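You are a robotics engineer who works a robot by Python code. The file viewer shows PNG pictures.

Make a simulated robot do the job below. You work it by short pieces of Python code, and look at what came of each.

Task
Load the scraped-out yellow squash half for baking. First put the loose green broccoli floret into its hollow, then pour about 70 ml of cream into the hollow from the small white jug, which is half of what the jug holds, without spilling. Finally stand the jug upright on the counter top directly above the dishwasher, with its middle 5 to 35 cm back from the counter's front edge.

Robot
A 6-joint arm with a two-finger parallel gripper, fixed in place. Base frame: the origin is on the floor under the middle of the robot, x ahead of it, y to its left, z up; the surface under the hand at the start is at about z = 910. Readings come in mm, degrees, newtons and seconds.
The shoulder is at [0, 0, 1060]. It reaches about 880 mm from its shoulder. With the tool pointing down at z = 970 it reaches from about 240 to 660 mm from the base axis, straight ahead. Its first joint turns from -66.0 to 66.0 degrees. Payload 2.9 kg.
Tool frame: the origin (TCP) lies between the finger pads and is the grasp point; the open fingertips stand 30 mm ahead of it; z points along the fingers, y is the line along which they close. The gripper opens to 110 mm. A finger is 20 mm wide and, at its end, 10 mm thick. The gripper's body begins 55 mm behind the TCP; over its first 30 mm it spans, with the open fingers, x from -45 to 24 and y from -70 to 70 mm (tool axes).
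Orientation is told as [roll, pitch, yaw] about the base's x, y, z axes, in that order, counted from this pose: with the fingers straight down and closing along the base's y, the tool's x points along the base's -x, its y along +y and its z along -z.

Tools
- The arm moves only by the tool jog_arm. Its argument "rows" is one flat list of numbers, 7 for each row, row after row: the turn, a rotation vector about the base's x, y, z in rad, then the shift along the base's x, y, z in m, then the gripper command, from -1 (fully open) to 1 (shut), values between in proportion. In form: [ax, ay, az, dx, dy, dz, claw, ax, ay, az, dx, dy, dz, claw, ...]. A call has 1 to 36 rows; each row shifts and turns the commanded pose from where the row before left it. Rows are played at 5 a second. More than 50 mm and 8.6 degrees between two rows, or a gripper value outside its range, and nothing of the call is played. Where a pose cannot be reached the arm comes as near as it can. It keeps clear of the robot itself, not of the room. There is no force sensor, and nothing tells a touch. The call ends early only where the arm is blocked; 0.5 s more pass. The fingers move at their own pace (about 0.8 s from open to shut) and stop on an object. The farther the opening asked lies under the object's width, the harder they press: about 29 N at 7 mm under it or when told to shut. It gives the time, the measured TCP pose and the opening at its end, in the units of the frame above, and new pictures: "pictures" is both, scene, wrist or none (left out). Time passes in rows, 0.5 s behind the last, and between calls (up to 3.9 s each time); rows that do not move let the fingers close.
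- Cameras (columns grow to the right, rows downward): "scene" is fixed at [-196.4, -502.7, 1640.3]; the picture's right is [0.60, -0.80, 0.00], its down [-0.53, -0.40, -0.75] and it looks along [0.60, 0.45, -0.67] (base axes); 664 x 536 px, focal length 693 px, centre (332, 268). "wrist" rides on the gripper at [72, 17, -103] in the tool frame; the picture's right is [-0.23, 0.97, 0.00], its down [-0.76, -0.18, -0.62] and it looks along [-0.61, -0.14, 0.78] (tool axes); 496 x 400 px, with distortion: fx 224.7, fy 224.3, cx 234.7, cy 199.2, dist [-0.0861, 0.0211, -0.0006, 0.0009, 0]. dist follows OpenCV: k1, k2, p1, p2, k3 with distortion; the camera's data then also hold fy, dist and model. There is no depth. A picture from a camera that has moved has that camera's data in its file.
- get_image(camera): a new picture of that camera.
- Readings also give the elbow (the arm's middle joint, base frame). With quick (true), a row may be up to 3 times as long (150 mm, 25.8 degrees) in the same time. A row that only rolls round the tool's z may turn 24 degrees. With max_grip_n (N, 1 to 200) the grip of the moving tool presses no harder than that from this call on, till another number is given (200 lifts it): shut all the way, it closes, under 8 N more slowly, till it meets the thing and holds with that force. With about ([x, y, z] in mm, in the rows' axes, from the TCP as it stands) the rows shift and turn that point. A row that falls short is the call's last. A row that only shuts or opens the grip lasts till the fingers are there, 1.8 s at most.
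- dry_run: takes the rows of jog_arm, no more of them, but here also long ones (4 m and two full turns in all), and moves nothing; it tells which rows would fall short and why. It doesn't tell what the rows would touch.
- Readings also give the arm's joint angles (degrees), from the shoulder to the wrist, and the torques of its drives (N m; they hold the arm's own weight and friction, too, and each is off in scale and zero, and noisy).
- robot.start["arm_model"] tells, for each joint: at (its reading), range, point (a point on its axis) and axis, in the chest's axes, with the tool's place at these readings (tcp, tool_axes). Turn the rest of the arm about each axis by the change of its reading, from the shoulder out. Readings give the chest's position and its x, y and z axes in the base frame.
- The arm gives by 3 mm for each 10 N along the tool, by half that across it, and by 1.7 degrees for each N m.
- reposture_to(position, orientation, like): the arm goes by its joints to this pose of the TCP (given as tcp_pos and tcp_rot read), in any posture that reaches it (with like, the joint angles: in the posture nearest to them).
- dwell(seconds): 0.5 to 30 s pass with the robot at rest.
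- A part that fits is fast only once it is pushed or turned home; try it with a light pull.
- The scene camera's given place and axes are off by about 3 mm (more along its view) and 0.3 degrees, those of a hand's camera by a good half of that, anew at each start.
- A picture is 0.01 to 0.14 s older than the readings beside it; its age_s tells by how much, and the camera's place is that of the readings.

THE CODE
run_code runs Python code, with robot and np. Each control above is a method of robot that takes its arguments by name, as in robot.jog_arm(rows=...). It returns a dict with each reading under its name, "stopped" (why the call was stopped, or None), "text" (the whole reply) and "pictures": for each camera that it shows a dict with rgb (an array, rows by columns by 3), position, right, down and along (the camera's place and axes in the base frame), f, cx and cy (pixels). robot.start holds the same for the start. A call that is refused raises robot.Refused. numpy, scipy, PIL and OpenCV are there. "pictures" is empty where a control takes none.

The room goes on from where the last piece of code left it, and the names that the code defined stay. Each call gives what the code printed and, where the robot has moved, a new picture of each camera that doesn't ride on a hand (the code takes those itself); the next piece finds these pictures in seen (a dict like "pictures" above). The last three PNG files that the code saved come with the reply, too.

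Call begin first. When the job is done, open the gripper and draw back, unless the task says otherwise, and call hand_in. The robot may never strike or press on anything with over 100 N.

Request:
begin()

```text
The code runs in /workdir/runs/start0.
time_s: 0.0
tcp_pos: [389.9, -68.9, 1293.4]
tcp_rot: [-0.1, -0.1, 0.1]
gripper_width: 110.0
joint angles: [10.2, 9.9, 0.0, 71.0, -0.5, 99.0, -9.7]
joint torques: [0.75, -8.35, 0.41, -5.47, -0.05, 0.03, -0.07]
elbow: [94.0, -14.0, 1416.8]
chest position: [1.0, 0.1, 1061.6]
chest axes: [[1.0, 0.0002, 0.0], [-0.0002, 1.0, 0.0], [0.0, 0.0, 1.0]]
at 0 s; pictures: scene
```

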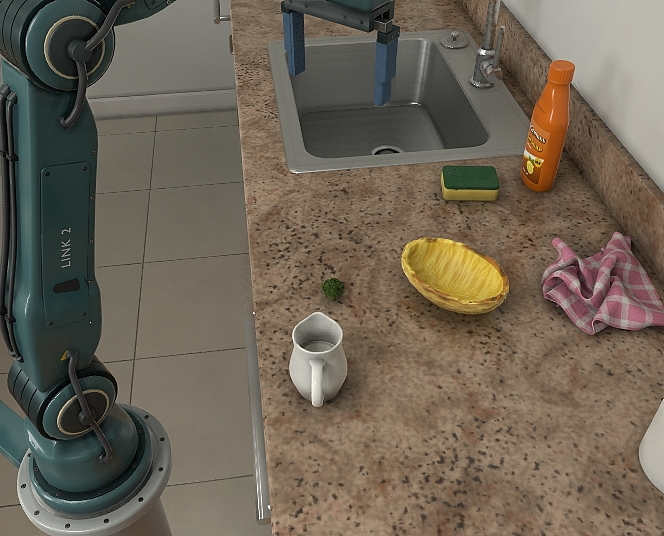

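```python
import json
print({k:v for k,v in robot.start.items() if k!='pictures'})
print({k:{a:b for a,b in v.items() if a!='rgb'} for k,v in robot.start['pictures'].items()})
r=robot.get_image(camera='wrist')
print(r.keys()); print(r['text'])
print({k:{a:b for a,b in v.items() if a!='rgb'} for k,v in r['pictures'].items()})
from PIL import Image
Image.fromarray(r['pictures']['wrist']['rgb']).resize((992,800),Image.LANCZOS).save('w.png')
Image.fromarray(robot.start['pictures']['scene']['rgb']).resize((1328,1072),Image.LANCZOS).save('s.png')
```

```text
{'stopped': None, 'text': 'time_s: 0.0\ntcp_pos: [389.9, -68.9, 1293.4]\ntcp_rot: [-0.1, -0.1, 0.1]\ngripper_width: 110.0\njoint angles: [10.2, 9.9, 0.0, 71.0, -0.5, 99.0, -9.7]\njoint torques: [0.75, -8.35, 0.41, -5.47, -0.05, 0.03, -0.07]\nelbow: [94.0, -14.0, 1416.8]\nchest position: [1.0, 0.1, 1061.6]\nchest axes: [[1.0, 0.0002, 0.0], [-0.0002, 1.0, 0.0], [0.0, 0.0, 1.0]]', 'time_s': 0.0, 'tcp_pos': [389.9, -68.9, 1293.4], 'tcp_rot': [-0.1, -0.1, 0.1], 'gripper_width': 110.0, 'joint angles': [10.2, 9.9, 0.0, 71.0, -0.5, 99.0, -9.7], 'joint torques': [0.75, -8.35, 0.41, -5.47, -0.05, 0.03, -0.07], 'elbow': [94.0, -14.0, 1416.8], 'chest position': [1.0, 0.1, 1061.6], 'chest axes': [[1.0, 0.0002, 0.0], [-0.0002, 1.0, 0.0], [0.0, 0.0, 1.0]], 'arm_model': {'at': [10.16, 9.94, 0.0, 71.05, -0.46, 98.97, -9.7], 'range': [[-64.0, 64.0], [-84.0, 118.0], [0.0, 0.0], [2.0, 147.0], [-84.0, 84.0], [-115.0, 115.0], [-172.0, 172.0]], 'point': [[0.0, 0.0, -119.0], [0.0, 0.0, 0.0], [18.7, -3.4, 108.5], [90.6, -16.2, 356.7], [331.3, -59.4, 424.9], [390.3, -69.4, 434.4], [390.4, -69.5, 368.4]], 'axis': [[0.0, 0.0, -1.0], [0.1763, 0.9843, 0.0], [0.0, 0.0, 0.0], [0.1763, 0.9843, 0.0], [0.1541, -0.0276, -0.9877], [0.1684, 0.9857, -0.0013],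 [0.0004, -0.0014, -1.0]], 'slides': [False, False, False, False, False, False, False], 'tcp': [390.4, -69.7, 233.4], 'tool_axes': [[-1.0, -0.0001, -0.0004], [-0.0001, 1.0, -0.0014], [0.0004, -0.0014, -1.0]]}}
{'scene': {'position': array([-196.4, -502.7, 1640.3]), 'right': array([ 0.6019, -0.7986,  0.    ]), 'down': array([-0.5319, -0.4009, -0.7459]), 'along': array([ 0.5957,  0.4489, -0.6661]), 'f': 692.8, 'cx': 332.0, 'cy': 268.0, 'age_s': 0.026}, 'wrist': {'position': array([ 319.2,  -51.8, 1395.4]), 'right': array([ 0.2271,  0.9739, -0.0012]), 'down': array([ 0.7617, -0.1768,  0.6234]), 'along': array([ 0.6069, -0.1426, -0.7819]), 'f': 224.7, 'cx': 234.7, 'cy': 199.2, 'fy': 224.3, 'dist': array([-0.0861,  0.0211, -0.0006,  0.0009,  0.    ]), 'model': 'radial', 'age_s': 0.04}}
dict_keys(['stopped', 'text', 'taken', 'pictures'])
taken
{'wrist': {'position': array([ 319.2,  -51.8, 1395.4]), 'right': array([ 0.2271,  0.9739, -0.0012]), 'down': array([ 0.7617, -0.1768,  0.6234]), 'along': array([ 0.6069, -0.1426, -0.7819]), 'f': 224.7, 'cx': 234.7, 'cy': 199.2, 'fy': 224.3, 'dist': array([-0.0861,  0.0211, -0.0006,  0.0009,  0.    ]), 'model': 'radial', 'age_s': 0.04}}
at 0 s; pictures: w.png, s.png
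```

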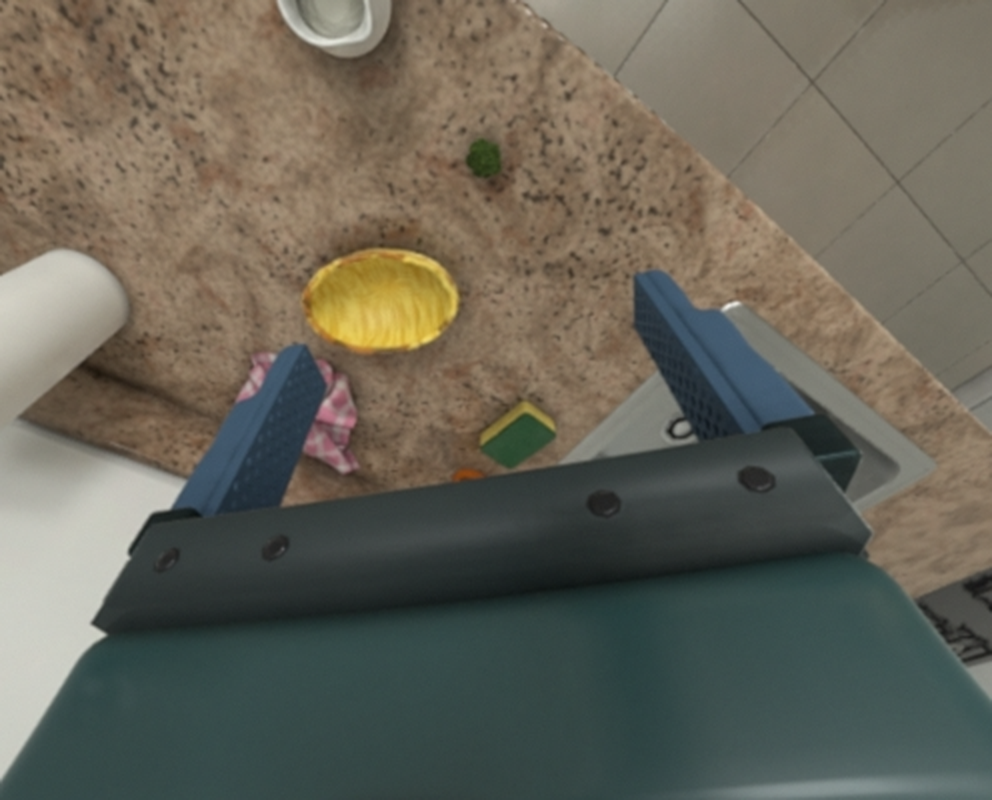

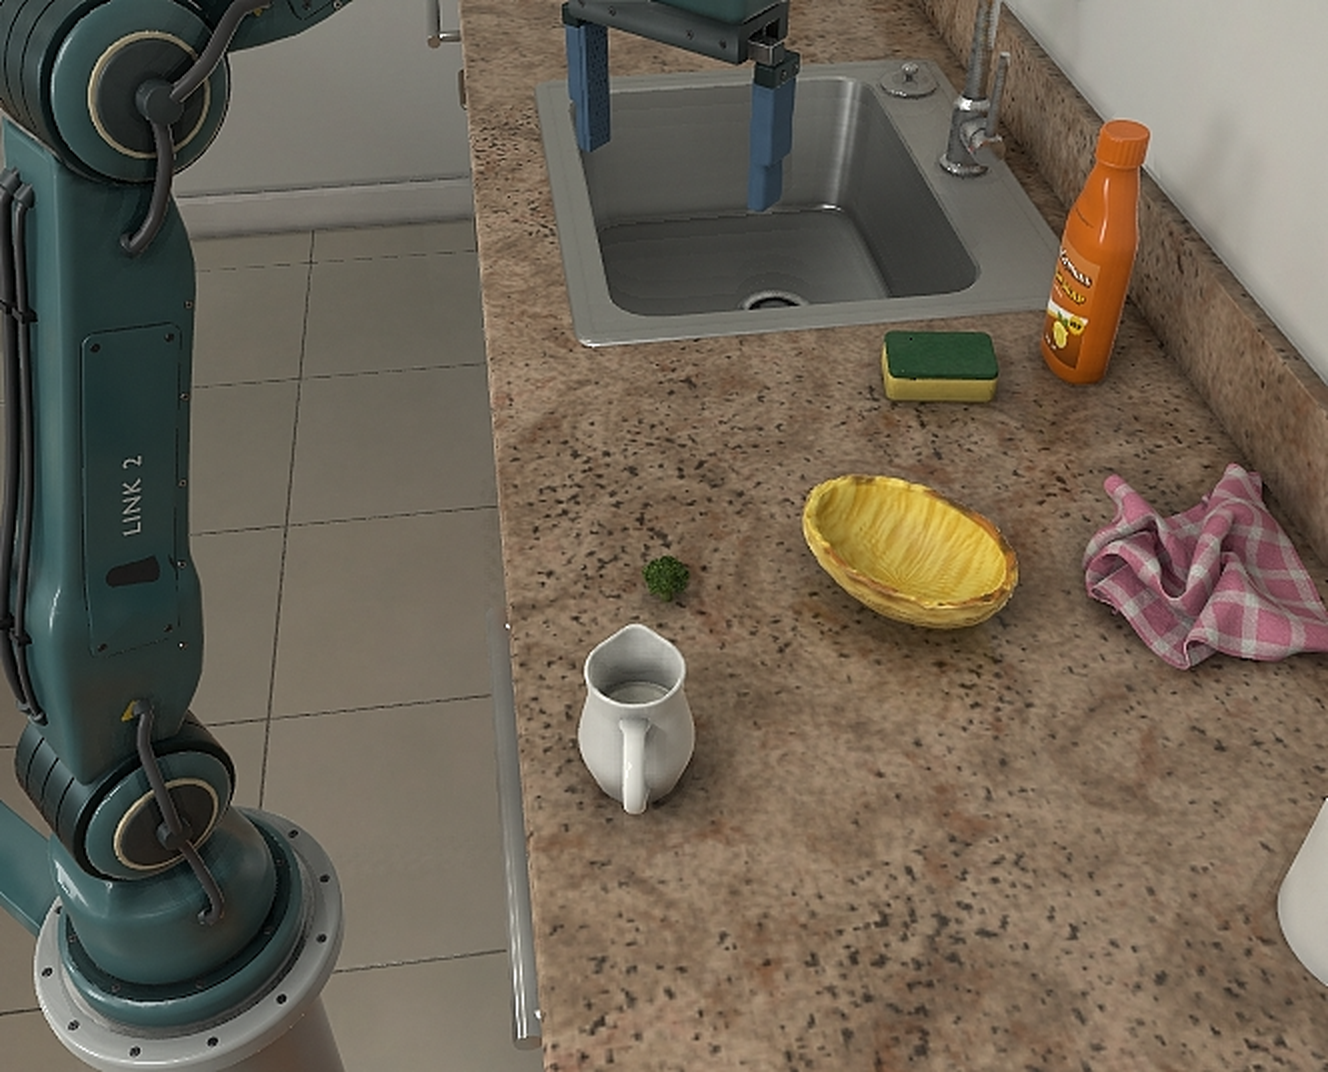

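```python
import cv2, numpy as np
from scipy.spatial.transform import Rotation as Rot
np.set_printoptions(precision=1,suppress=True)
S0=robot.start['pictures']['scene']; W0=r['pictures']['wrist']
def ray(c,u,v):
    if 'dist' in c:
        K=np.array([[c['f'],0,c['cx']],[0,c['fy'],c['cy']],[0,0,1]])
        p=cv2.undistortPointsIter(np.array([[[u,v]]],float),K,np.array(c['dist']),None,None,(3,50,1e-9))[0,0]
    else: p=[(u-c['cx'])/c['f'],(v-c['cy'])/c['f']]
    d=np.array(c['right'])*p[0]+np.array(c['down'])*p[1]+np.array(c['along'])
    return np.array(c['position'],float),d/np.linalg.norm(d)
def onz(c,u,v,z=910):
    o,d=ray(c,u,v); return o+d*(z-o[2])/d[2]
def proj(c,P):
    P=np.atleast_2d(np.array(P,float))-c['position']
    X=np.stack([P@c['right'],P@c['down'],P@c['along']],1)
    x=X[:,0]/X[:,2]; y=X[:,1]/X[:,2]
    if 'dist' in c:
        k1,k2,p1,p2,k3=c['dist']; r2=x*x+y*y; s=1+k1*r2+k2*r2*r2
        x,y=x*s+2*p1*x*y+p2*(r2+2*x*x),y*s+p1*(r2+2*y*y)+2*p2*x*y
    return np.stack([x*c['f']+c['cx'],y*c.get('fy',c['f'])+c['cy']],1)
def tri(obs):
    A=np.zeros((3,3));b=np.zeros(3)
    rs=[ray(*o) for o in obs]
    for o,d in rs:
        M=np.eye(3)-np.outer(d,d);A+=M;b+=M@o
    P=np.linalg.solve(A,b)
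    return P,[round(float(np.linalg.norm(np.cross(P-o,d))),1) for o,d in rs]
print('broc',tri([(S0,333,289),(W0,242,79.5)]))
print('spout',tri([(S0,318,312.5),(W0,178,28)]))
for p in [(272,535),(255,320),(240,140),(231,10)]: print('edge',onz(S0,*p))
for p in [(260,0),(310,40),(400,122),(490,210)]: print('edge w',onz(W0,*p))
print('handle',onz(S0,250,312,830),onz(S0,263,522,830))
print('sink',onz(S0,290,173),onz(S0,269,42),onz(W0,365,151))
print('squash',onz(S0,455,272,955),onz(W0,190,150,955))
print('jug',onz(S0,317,335,1000), 'towel',onz(S0,645,450))
def crop(c,box,s,name):
    im=Image.fromarray(c['rgb']).crop(box); im.resize((im.width*s,im.height*s),Image.BICUBIC).save(name)
crop(S0,(230,260,390,420),6,'a.png')
crop(S0,(385,215,525,335),7,'b.png')
```

```text
broc (array([399.9, -56.7, 933.9]), [1.2, 1.2])
spout (array([ 293.3, -122.7, 1013.1]), [9.1, 9.1])
edge [  62.9 -224.3  910. ]
edge [298.   10.6 910. ]
edge [652.4 366.8 910. ]
edge [1131.4  841.2  910. ]
edge w [289.2  -2.2 910. ]
edge w [365.8  77.1 910. ]
edge w [563.3 273.  910. ]
edge w [919.5 627.2 910. ]
handle [360.9  85.6 830. ] [  97.5 -173.7  830. ]
sink [622.4 212.7 910. ] [1037.8  624.1  910. ] [621.9 200.5 910. ]
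squash [ 518.6 -191.1  955. ] [ 507.5 -194.9  955. ]
jug [ 264.4 -132.  1000. ] towel [ 420.3 -517.3  910. ]
at 0 s; pictures: a.png, b.png
```

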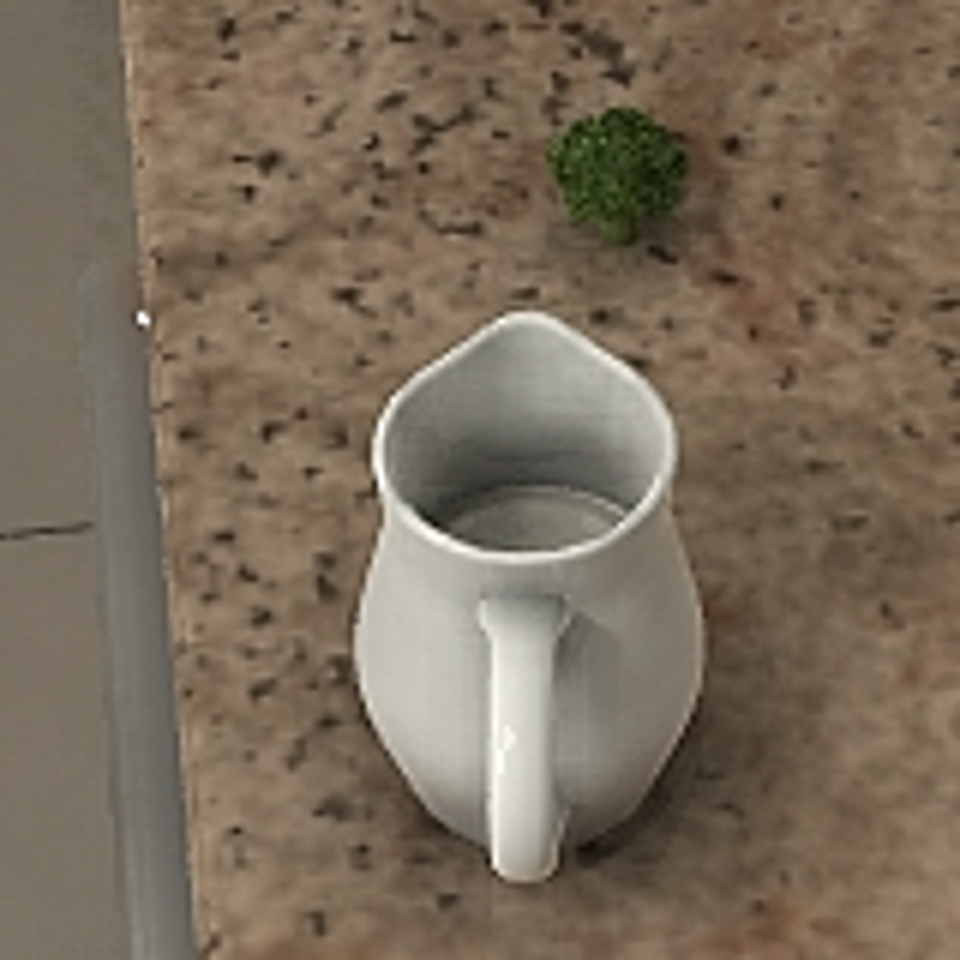

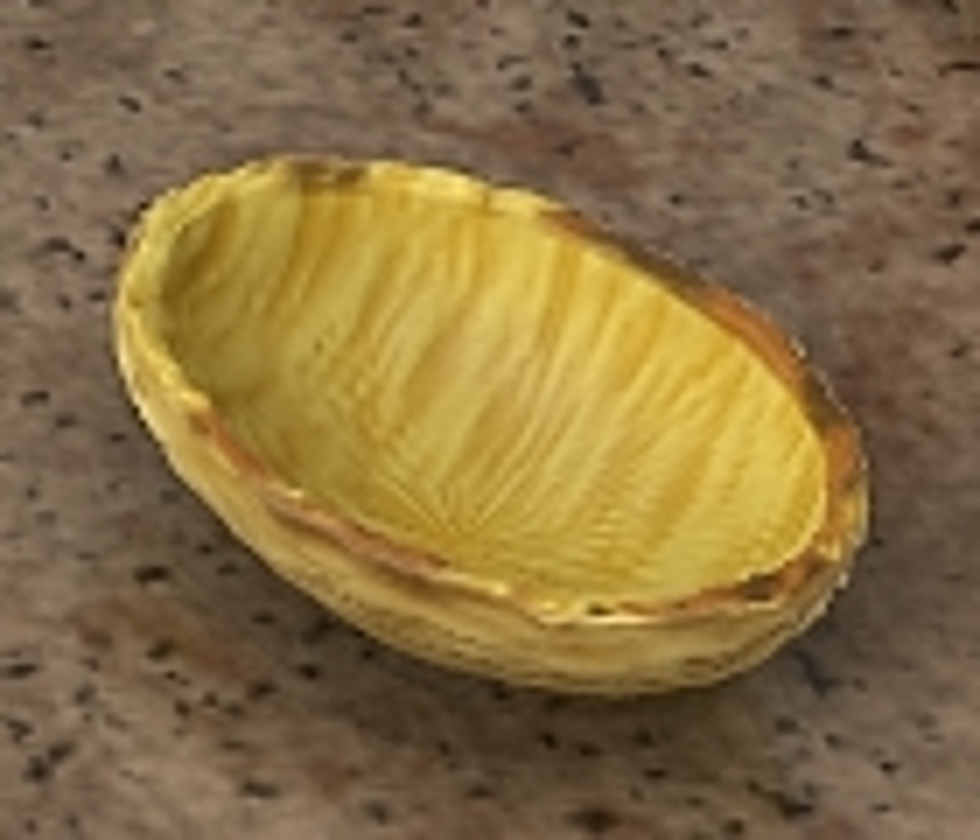

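```python
R0=np.diag([-1.,1,-1])
def RR(roll,pitch,yaw): return Rot.from_euler('xyz',[roll,pitch,yaw],degrees=True).as_matrix()@R0
def rpy(R): return Rot.from_matrix(R@R0.T).as_euler('xyz',degrees=True)
AM=robot.start['arm_model']; CH=np.array(robot.start['chest position'])
def fk(q):
    R=np.eye(3);t=np.zeros(3);pts=[]
    for i in range(7):
        ax=np.array(AM['axis'][i]);p=np.array(AM['point'][i])
        pts.append(R@p+t+CH)
        if np.linalg.norm(ax)<.5: continue
        Ri=Rot.from_rotvec(ax/np.linalg.norm(ax)*np.radians(q[i]-AM['at'][i])).as_matrix()
        t=R@(p-Ri@p)+t;R=R@Ri
    return R@np.array(AM['tcp'])+t+CH,R@np.array(AM['tool_axes']).T,pts
from scipy.optimize import least_squares
idx=[0,1,3,4,5,6]
def ik(p,R,q0=None):
    q0=np.array(st['q'] if q0 is None else q0,float)
    lo=np.array([AM['range'][i][0] for i in idx]);hi=np.array([AM['range'][i][1] for i in idx])
    def f(x):
        q=np.zeros(7);q[idx]=x;P,RRR,_=fk(q)
        return np.r_[P-p,200*Rot.from_matrix(RRR@R.T).as_rotvec()]
    s=least_squares(f,np.clip(q0[idx],lo+.1,hi-.1),bounds=(lo,hi))
    q=np.zeros(7);q[idx]=s.x
    return q,round(float(np.linalg.norm(s.fun)),1)
st={'p':np.array(robot.start['tcp_pos']),'R':RR(*robot.start['tcp_rot']),'claw':-1.,'q':robot.start['joint angles']}
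st['mp']=st['p'].copy();st['mR']=st['R'].copy()
def mkrows(p,R,claw=None,v=30,w=6,p0=None,R0_=None,smooth=True):
    p0=st['p'] if p0 is None else p0; Ra=st['R'] if R0_ is None else R0_
    claw=st['claw'] if claw is None else claw
    dp=np.array(p,float)-p0; rv=Rot.from_matrix(R@Ra.T).as_rotvec()
    n=max(np.linalg.norm(dp)/v,np.degrees(np.linalg.norm(rv))/w)
    n=int(np.ceil(n*(1.5 if smooth else 1)));n=max(n,1)
    s=np.linspace(0,1,n+1)
    if smooth: s=3*s*s-2*s**3
    return [list(rv*d)+list(dp*d/1000)+[claw] for d in np.diff(s)]
def upd(r):
    st['mp']=np.array(r['tcp_pos']);st['mR']=RR(*r['tcp_rot']);st['q']=r['joint angles'];st['w']=r['gripper_width'];st['r']=r
def show(r): print('t',r['time_s'],'p',r['tcp_pos'],'rot',r['tcp_rot'],'w',r['gripper_width'],'q',r['joint angles'],'tq',r['joint torques'],'STOP:',r['stopped'])
def play(rows,quiet=False,**kw):
    for i in range(0,len(rows),36):
        ch=rows[i:i+36]
        r=robot.jog_arm(rows=[float(x) for row in ch for x in row],**kw)
        for row in ch:
            st['p']=st['p']+np.array(row[3:6])*1000; st['R']=Rot.from_rotvec(row[:3]).as_matrix()@st['R']; st['claw']=row[6]
        upd(r)
        if r['stopped']:
            st['p']=st['mp'].copy();st['R']=st['mR'].copy();print(r['text']);show(r);raise RuntimeError('stopped')
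    if not quiet: show(r)
    return r
def goto(p,R=None,claw=None,v=30,w=5.5,quiet=False,**kw):
    return play(mkrows(p,st['R'] if R is None else R,claw,v,w),quiet=quiet,**kw)
def dry(wps):
    p0,Ra=st['p'],st['R'];rows=[]
    for p,R in wps:
        rows+=list(Rot.from_matrix(R@Ra.T).as_rotvec())+list((np.array(p)-p0)/1000)+[st['claw']];p0,Ra=np.array(p,float),R
    print(robot.dry_run(rows=[float(x) for x in rows])['text'])
PIC={}
def snap(name,cam='wrist',s=2,save=True):
    c=robot.get_image(camera=cam)['pictures'][cam];c=dict(c);c['tp']=st['mp'].copy();c['tR']=st['mR'].copy();PIC[name]=c
    if save:
        im=Image.fromarray(c['rgb']);im.resize((im.width*s,im.height*s),Image.BICUBIC).save(name+'.png')
    return c
PIC['S0']=S0;PIC['W0']=W0
wp=[([330,200,1250],RR(0,0,-30)),([240,380,1150],RR(0,-10,-60))]
for p,R in wp: print(ik(np.array(p),R))
dry(wp)
```

```text
(array([-31.1,   6.8,   0. ,  83.4,  -0.8,  89.8,  61.9]), 0.0)
(array([-64. ,  21.1,   0. ,  83. ,  31.7,  78.8,  93.1]), 10.2)
would fall short: row 2 (row 2: joint 1 at its end (1 is at the shoulder); short by 24.0 mm and 3.0 degrees; no clear posture reaches the last pose from here; it does with the tool turned by [-7.0, 13.0, -3.0] degrees about the base axes)
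at 0 s; pictures: scene
```

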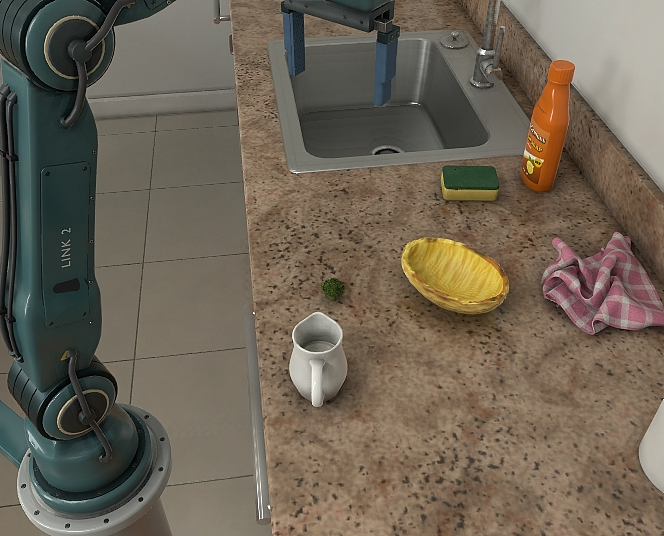

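```python
wp=[([350,200,1260],RR(0,0,-30)),([270,400,1100],RR(0,0,-55))]
for p,R in wp: print(ik(np.array(p),R))
dry(wp)
for p,R in wp: goto(p,R,v=45,w=8)
snap('f1')
```

```text
(array([-29.8,   9.8,   0. ,  77.8,   0.1,  92.4,  59.7]), 0.0)
(array([-56.1,  24.5,   0. ,  86.1,  -0. ,  69.4, 111.1]), 0.0)
every row is in reach
t 2.4 p [351.0, 198.8, 1260.0] rot [-0.3, 0.0, -30.1] w 110.0 q [-29.4, 10.2, 0.0, 77.0, -1.9, 93.1, 61.4] tq [0.31, -8.29, 0.4, -5.91, 0.02, 0.1, -0.1] STOP: None
t 4.6 p [272.5, 399.8, 1099.4] rot [-0.1, -0.3, -55.1] w 110.0 q [-55.9, 24.9, 0.0, 85.3, 0.3, 70.1, 110.6] tq [0.91, -11.62, 0.52, -5.25, -0.12, -0.11, -0.04] STOP: None
at 5 s; pictures: scene, f1.png
```

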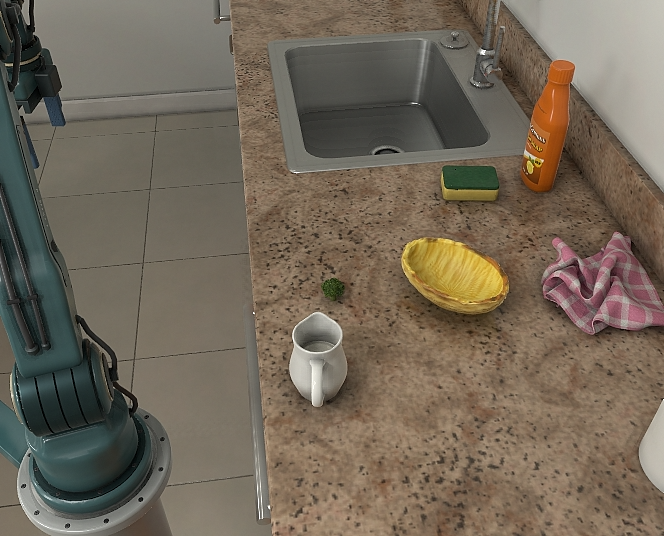

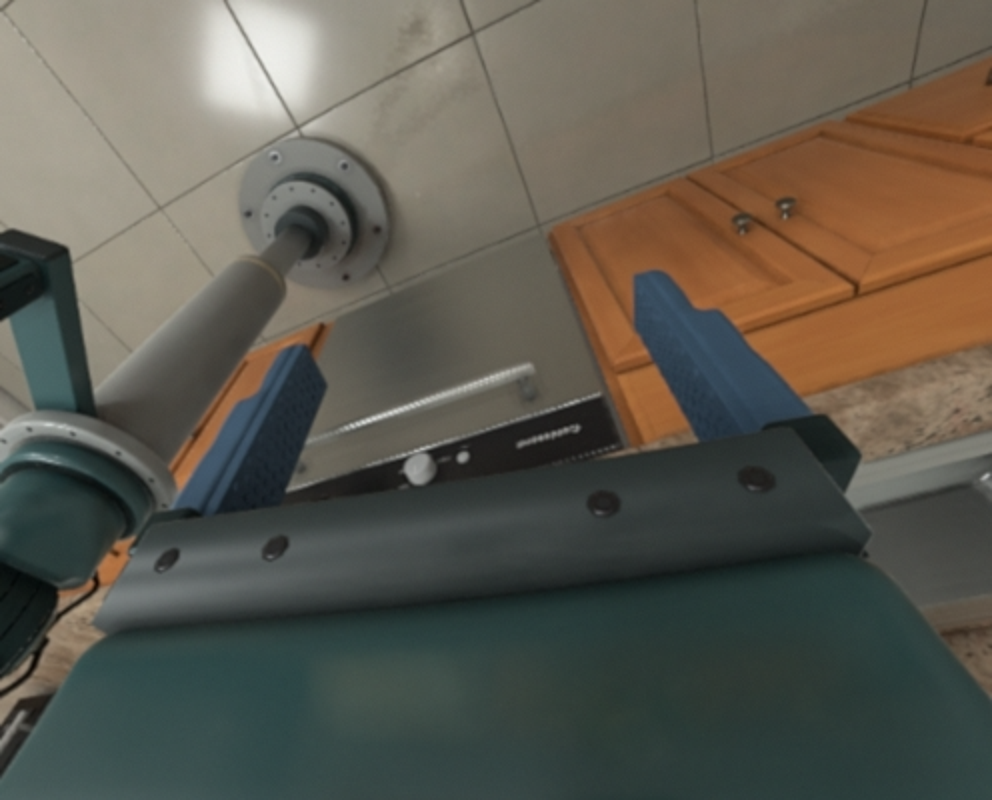

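```python
A_=np.array([1,1,0])/2**.5; N_=np.array([1,-1,0])/2**.5
def onplane(c,u,v,n,d0):
    o,d=ray(c,u,v);return o+d*(d0-o@n)/(d@n)
def sd(P): return np.array([P@A_,P@N_-203,P[2]])
for p in [(548,232),(622,445),(335,322)]: print(sd(onplane(PIC['f1'],p[0]/2,p[1]/2,N_,225)))
p,R=np.array([310,360,1060]),RR(0,-18,-55)
print(ik(p,R))
p,R=np.array([330,330,1040]),RR(0,-20,-60)
print(ik(p,R)); dry([(p,R)])
goto(p,R); snap('f2')
```

```text
[537.7  22.  162. ]
[523.2  22.  852.7]
[-40.6  22.  175.4]
(array([-61. ,  30.9,   0. ,  86.3,  41.4,  65.2,  78.5]), 0.0)
(array([-57.5,  31.5,   0. ,  89.8,  40.6,  62.2,  81.9]), 0.0)
every row is in reach
t 6.2 p [330.7, 329.0, 1040.9] rot [0.0, -19.9, -60.2] w 110.0 q [-57.3, 31.4, 0.0, 89.6, 40.8, 62.4, 81.5] tq [0.52, -11.86, 0.46, -5.3, 0.49, -0.13, -0.08] STOP: None
at 6 s; pictures: scene, f2.png
```

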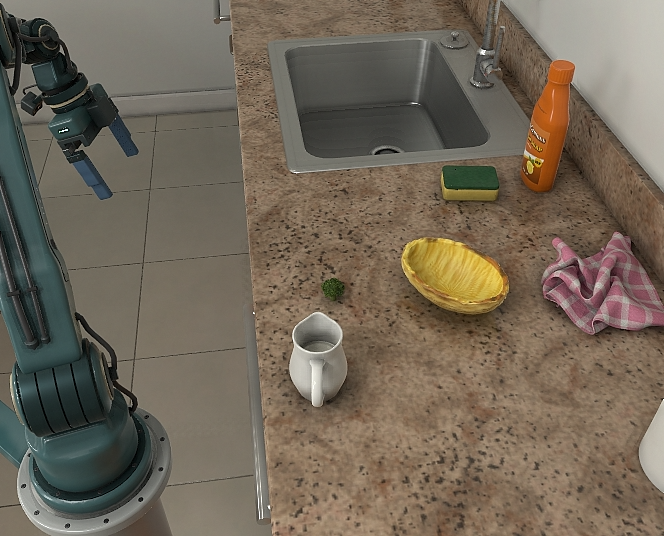

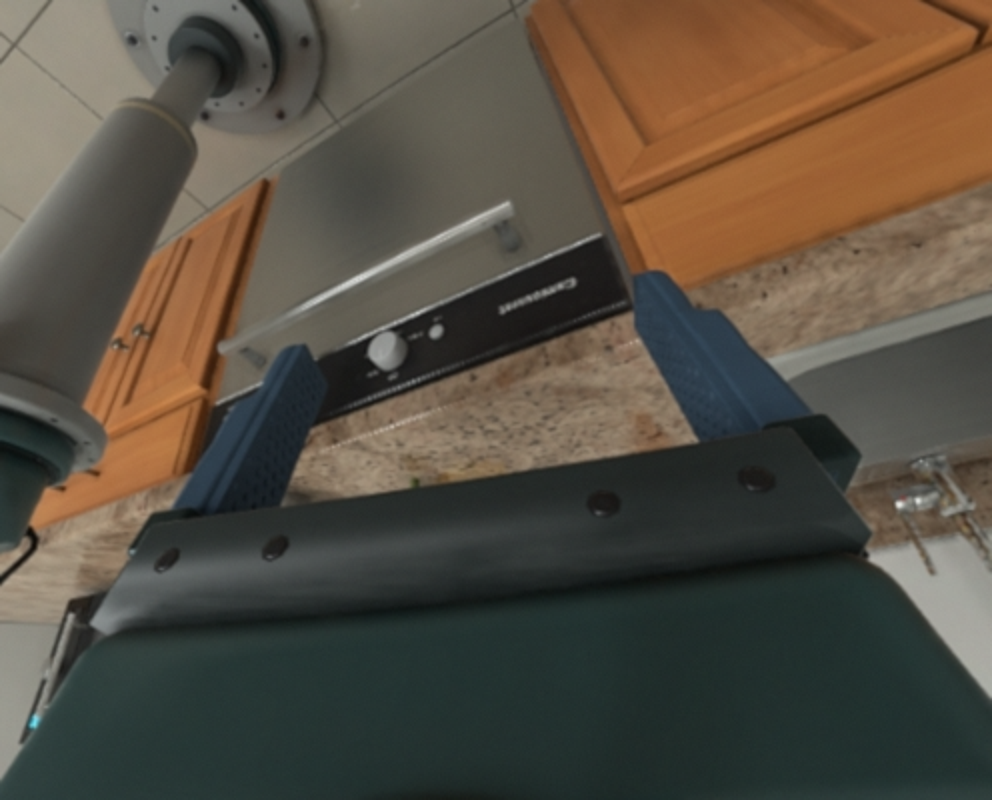

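```python
print(sd(tri([(PIC['f1'],535/2,366/2),(PIC['f2'],510/2,205/2)])[0]), sd(tri([(PIC['f1'],603/2,394/2),(PIC['f2'],602/2,235/2)])[0]))
print(sd(onplane(PIC['f2'],215/2,405/2,N_,225)),sd(onplane(PIC['f2'],602/2,235/2,N_,225)))
wp=[([350,200,1160],RR(0,0,-30)),([400,-30,1120],RR(0,0,-20))]
for p,R in wp: print(ik(np.array(p),R))
dry(wp)
for p,R in wp: goto(p,R,v=45,w=8)
snap('b1')
```

```text
[462.3 -84.  806.8] [519.9 -29.7 820.4]
[-37.8  22.  761.5] [520.6  22.  763.4]
(array([-29.8,  10.1,   0. ,  95.6,  -0. ,  74.2,  59.8]), 0.0)
(array([  4.3,  11.3,   0. , 101.6,   0. ,  67.1,  15.7]), 0.0)
every row is in reach
t 8.1 p [350.5, 197.4, 1160.8] rot [0.3, 0.0, -30.2] w 110.0 q [-29.4, 10.0, 0.0, 95.5, -0.5, 74.3, 60.1] tq [1.14, -8.98, 0.33, -6.13, 0.03, 0.11, -0.12] STOP: None
t 10.1 p [401.4, -31.0, 1119.1] rot [0.2, 0.2, -19.9] w 110.0 q [4.7, 11.6, 0.0, 100.9, -0.7, 67.6, 15.9] tq [0.36, -8.63, 0.33, -5.18, 0.07, -0.06, -0.11] STOP: None
at 10 s; pictures: scene, b1.png
```

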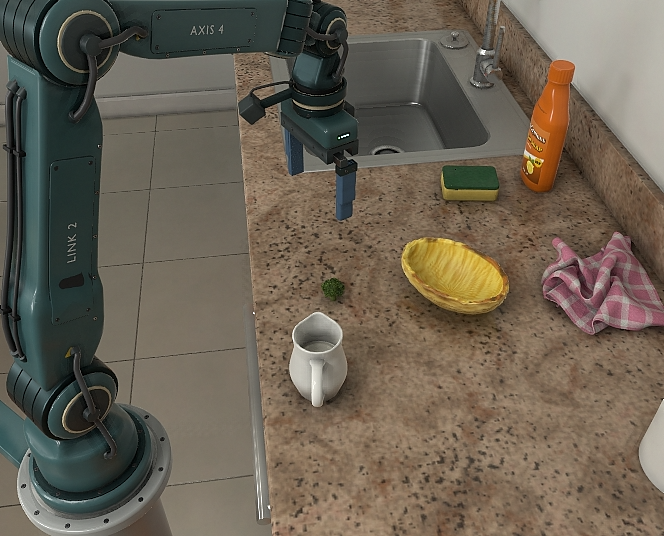

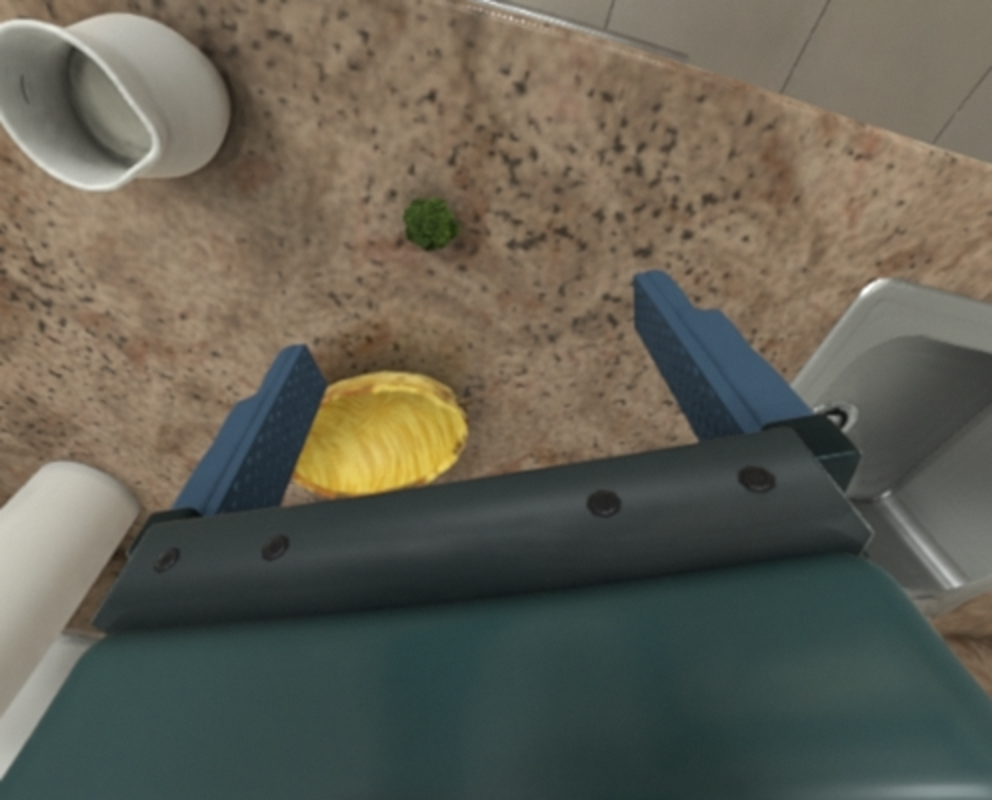

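```python
print(tri([(S0,333,289),(W0,242,79.5),(PIC['b1'],430/2,223/2)]))
wp=[([300,-145,1095],RR(0,0,0)),([340,-200,1100],RR(0,0,60)),([350,-225,1060],RR(0,-15,115))]
for p,R in wp: print(ik(np.array(p),R))
dry(wp)
for i,(p,R) in enumerate(wp):
    goto(p,R,v=40,w=8); robot.dwell(seconds=0.5); upd(robot.dwell(seconds=0.5)); snap('j%d'%(i+1))
```

```text
(array([399.1, -56.8, 934.4]), [0.9, 1.7, 1.0])
(array([ 25.9,   2.8,   0. , 117.2,   0. ,  60. , -25.9]), 0.0)
(array([ 30.6,  11.4,   0. , 105.3,   0. ,  63.2, -90.5]), 0.0)
(array([  39.1,   24.4,    0. ,   95.8,  -21.7,   72.2, -134.1]), 0.0)
every row is in reach
t 11.8 p [299.0, -147.2, 1093.9] rot [0.2, -0.1, 0.3] w 110.0 q [26.4, 3.1, 0.0, 116.6, -0.6, 60.4, -26.1] tq [0.8, -6.89, 0.38, -5.12, -0.11, 0.01, -0.11] STOP: None
t 15.5 p [340.2, -199.8, 1101.3] rot [-0.1, 0.0, 59.7] w 110.0 q [30.6, 11.5, 0.0, 104.7, -0.3, 63.8, -90.1] tq [0.68, -8.41, 0.47, -5.61, -0.09, 0.12, -0.11] STOP: None
t 19.0 p [352.0, -226.4, 1060.6] rot [0.2, -14.9, 115.0] w 110.0 q [38.8, 24.6, 0.0, 95.0, -21.6, 72.7, -133.8] tq [0.44, -10.7, 0.58, -5.21, -0.34, 0.33, -0.08] STOP: None
at 20 s; pictures: scene, j1.png, j2.png, j3.png
```

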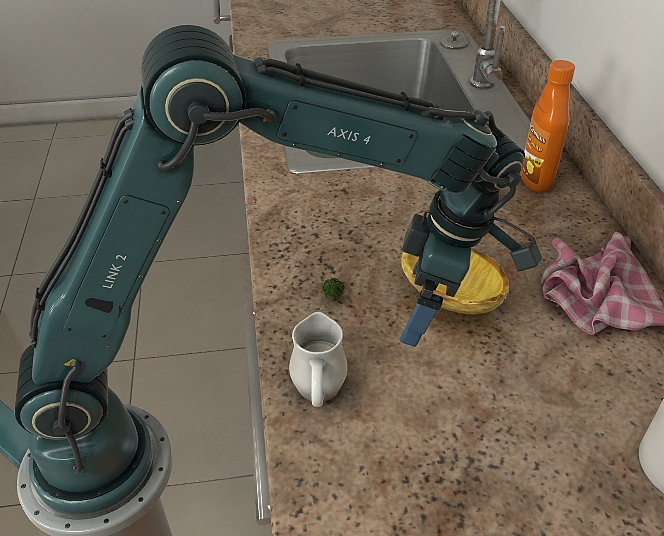

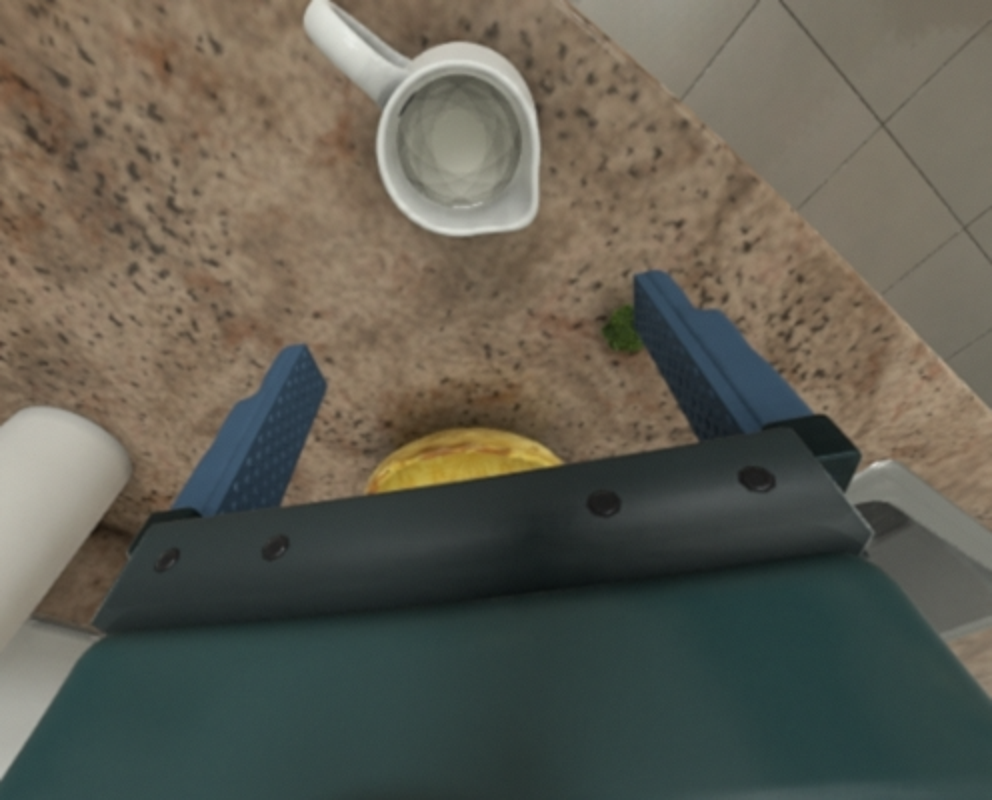

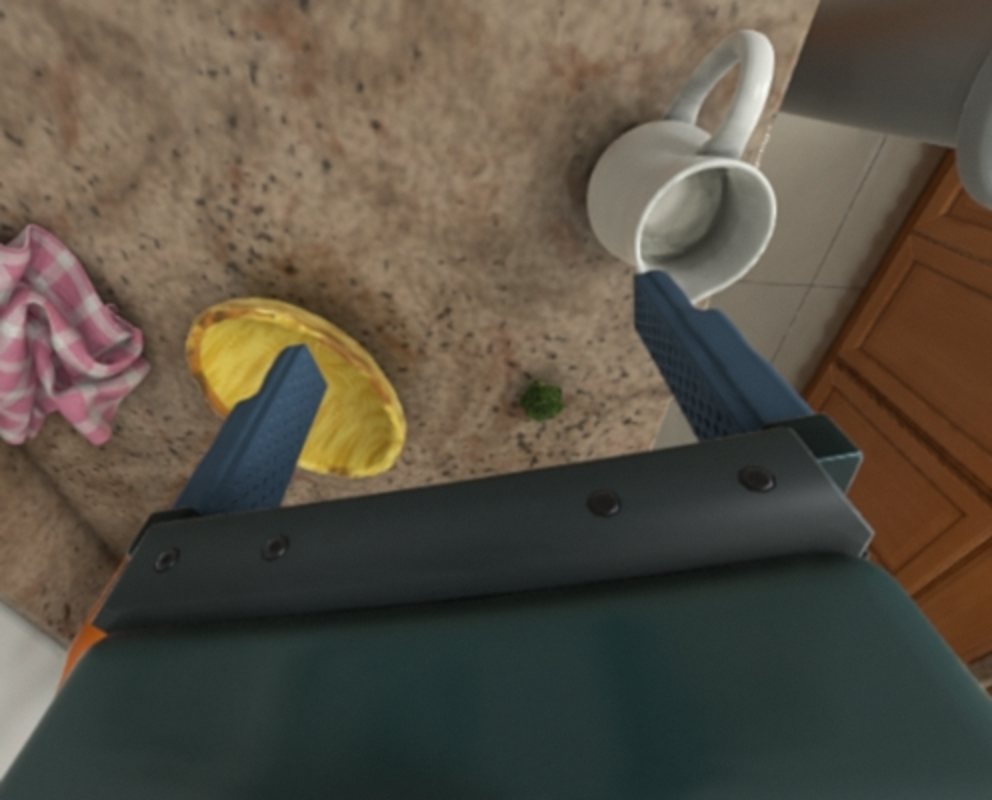

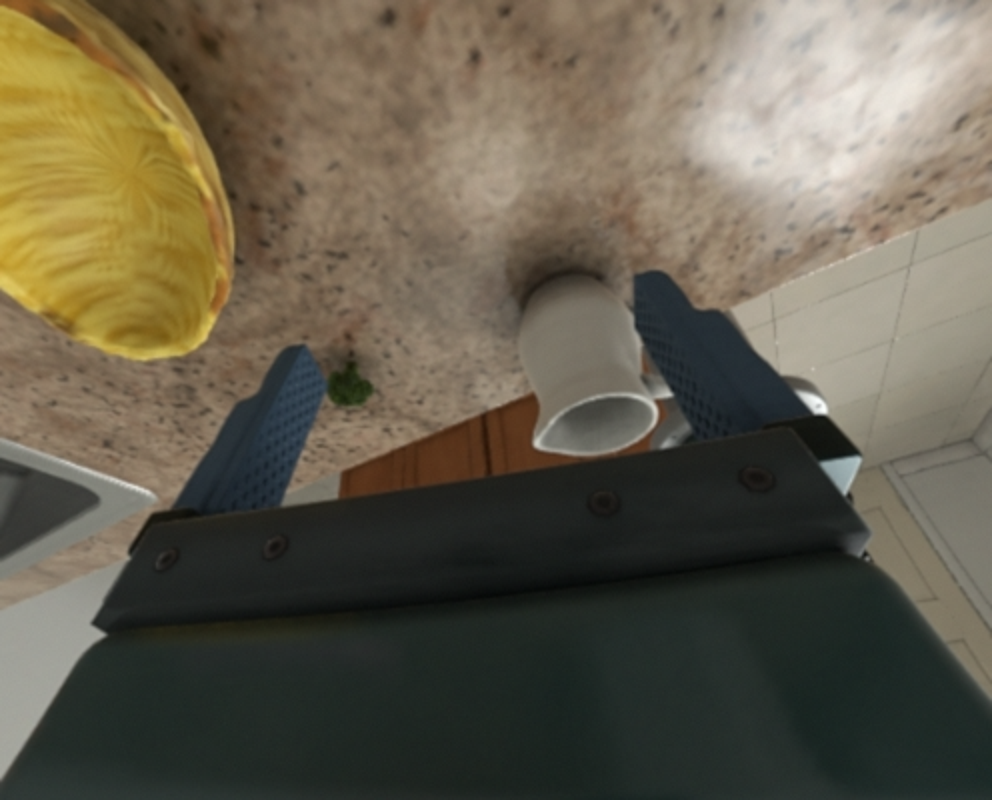

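```python
wp=[([305,-215,1010],RR(0,-35,125))]
for p,R in wp: print(ik(np.array(p),R))
dry(wp)
goto(*wp[0],v=30,w=6); upd(robot.dwell(seconds=0.5)); c=snap('j4')
crop(c,(160,90,360,260),5,'a.png')
```

```text
(array([  45. ,   35.5,    0. ,   94.9,  -44.8,   81.9, -127.2]), 0.0)
every row is in reach
t 21.7 p [306.2, -217.4, 1010.3] rot [0.2, -34.7, 124.9] w 110.0 q [45.1, 35.7, 0.0, 93.9, -46.5, 82.3, -125.5] tq [1.07, -11.65, 0.41, -3.71, -0.37, 0.4, -0.08] STOP: None
at 22 s; pictures: scene, j4.png, a.png
```

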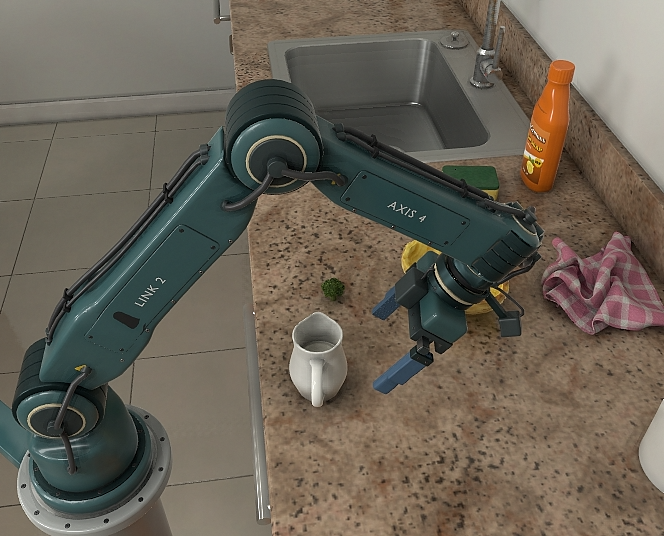

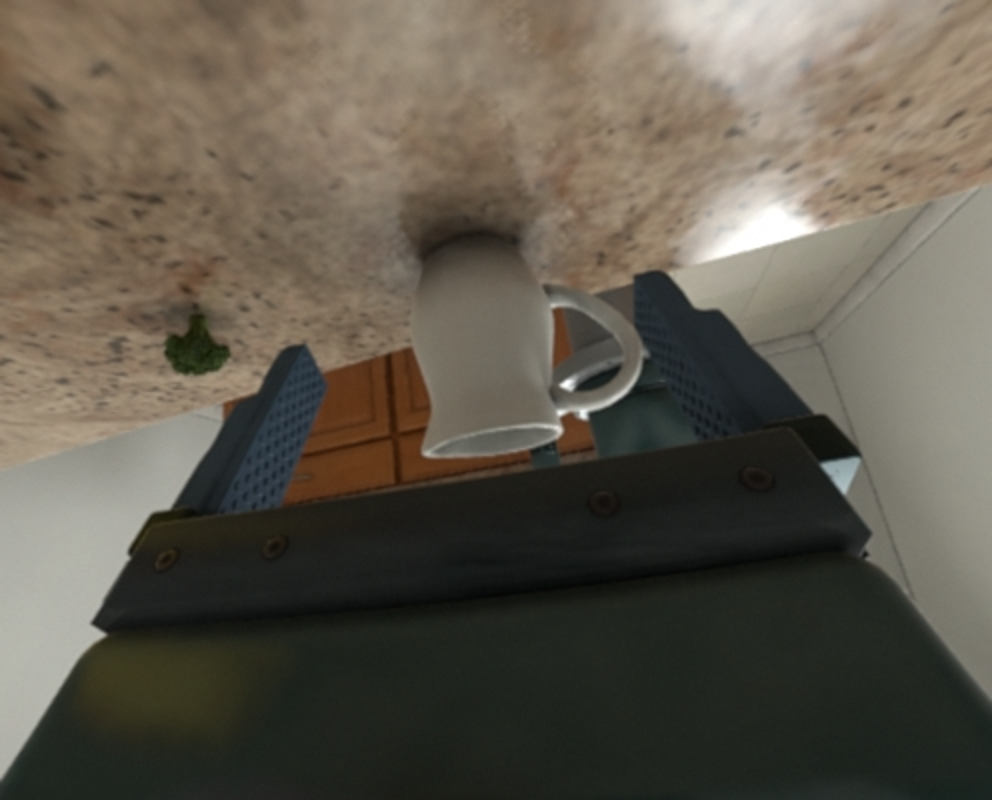

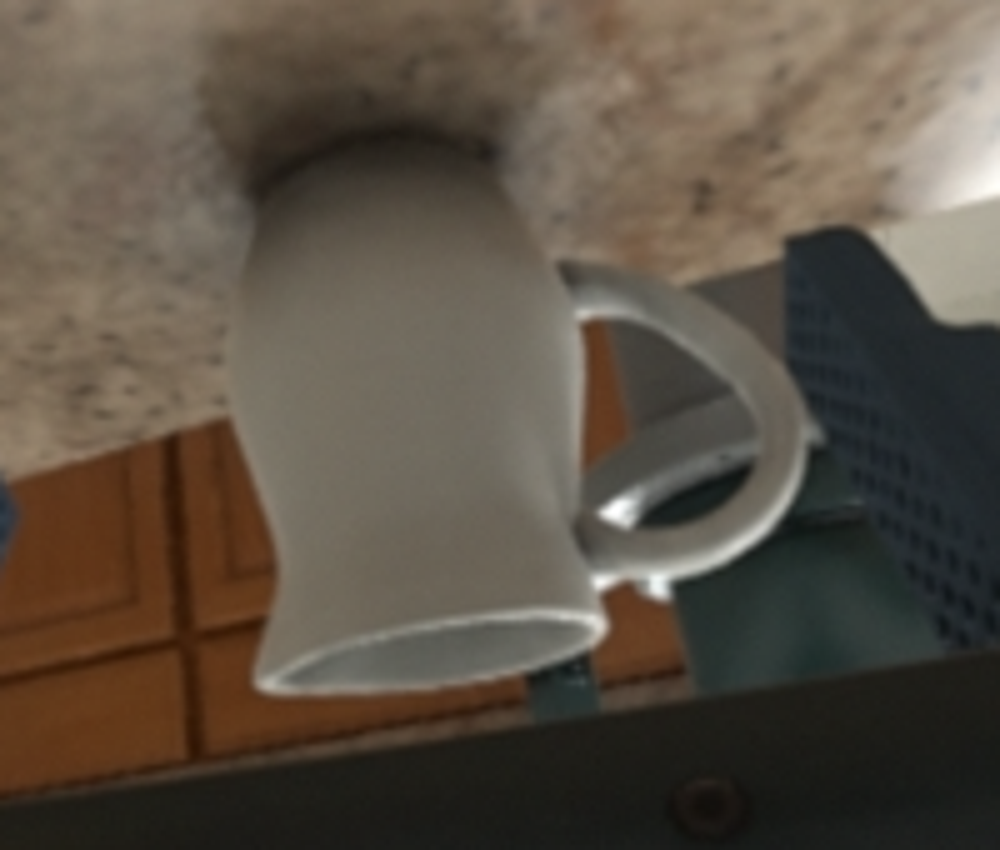

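```python
crop(PIC['j1'],(140,0,290,130),7,'a.png')
crop(PIC['b1'],(0,0,130,110),8,'b.png')
crop(PIC['j2'],(280,5,400,165),7,'c.png')
print(tri([(S0,230+527/6,260+314/6),(PIC['j4'],160+260/5,90+685/5),(PIC['j1'],530/2,226/2),(PIC['j3'],534/2,446/2)]))
print(tri([(S0,333,289),(W0,242,79.5),(PIC['b1'],430/2,223/2),(PIC['j4'],197/2,353/2),(PIC['j3'],350/2,386/2),(PIC['j2'],541/2,400/2)]))
print(onz(PIC['j4'],197/2,314/2), onz(S0,230+620/6,260+240/6))
```

```text
(array([ 287.8, -116.4, 1012. ]), [0.9, 2.5, 2.1, 1.6])
(array([397.8, -57.2, 934.8]), [0.7, 2.8, 0.6, 2.5, 1.4, 1.5])
[396.7 -58.2 910. ] [400.2 -55.6 910. ]
at 22 s; pictures: a.png, b.png, c.png
```

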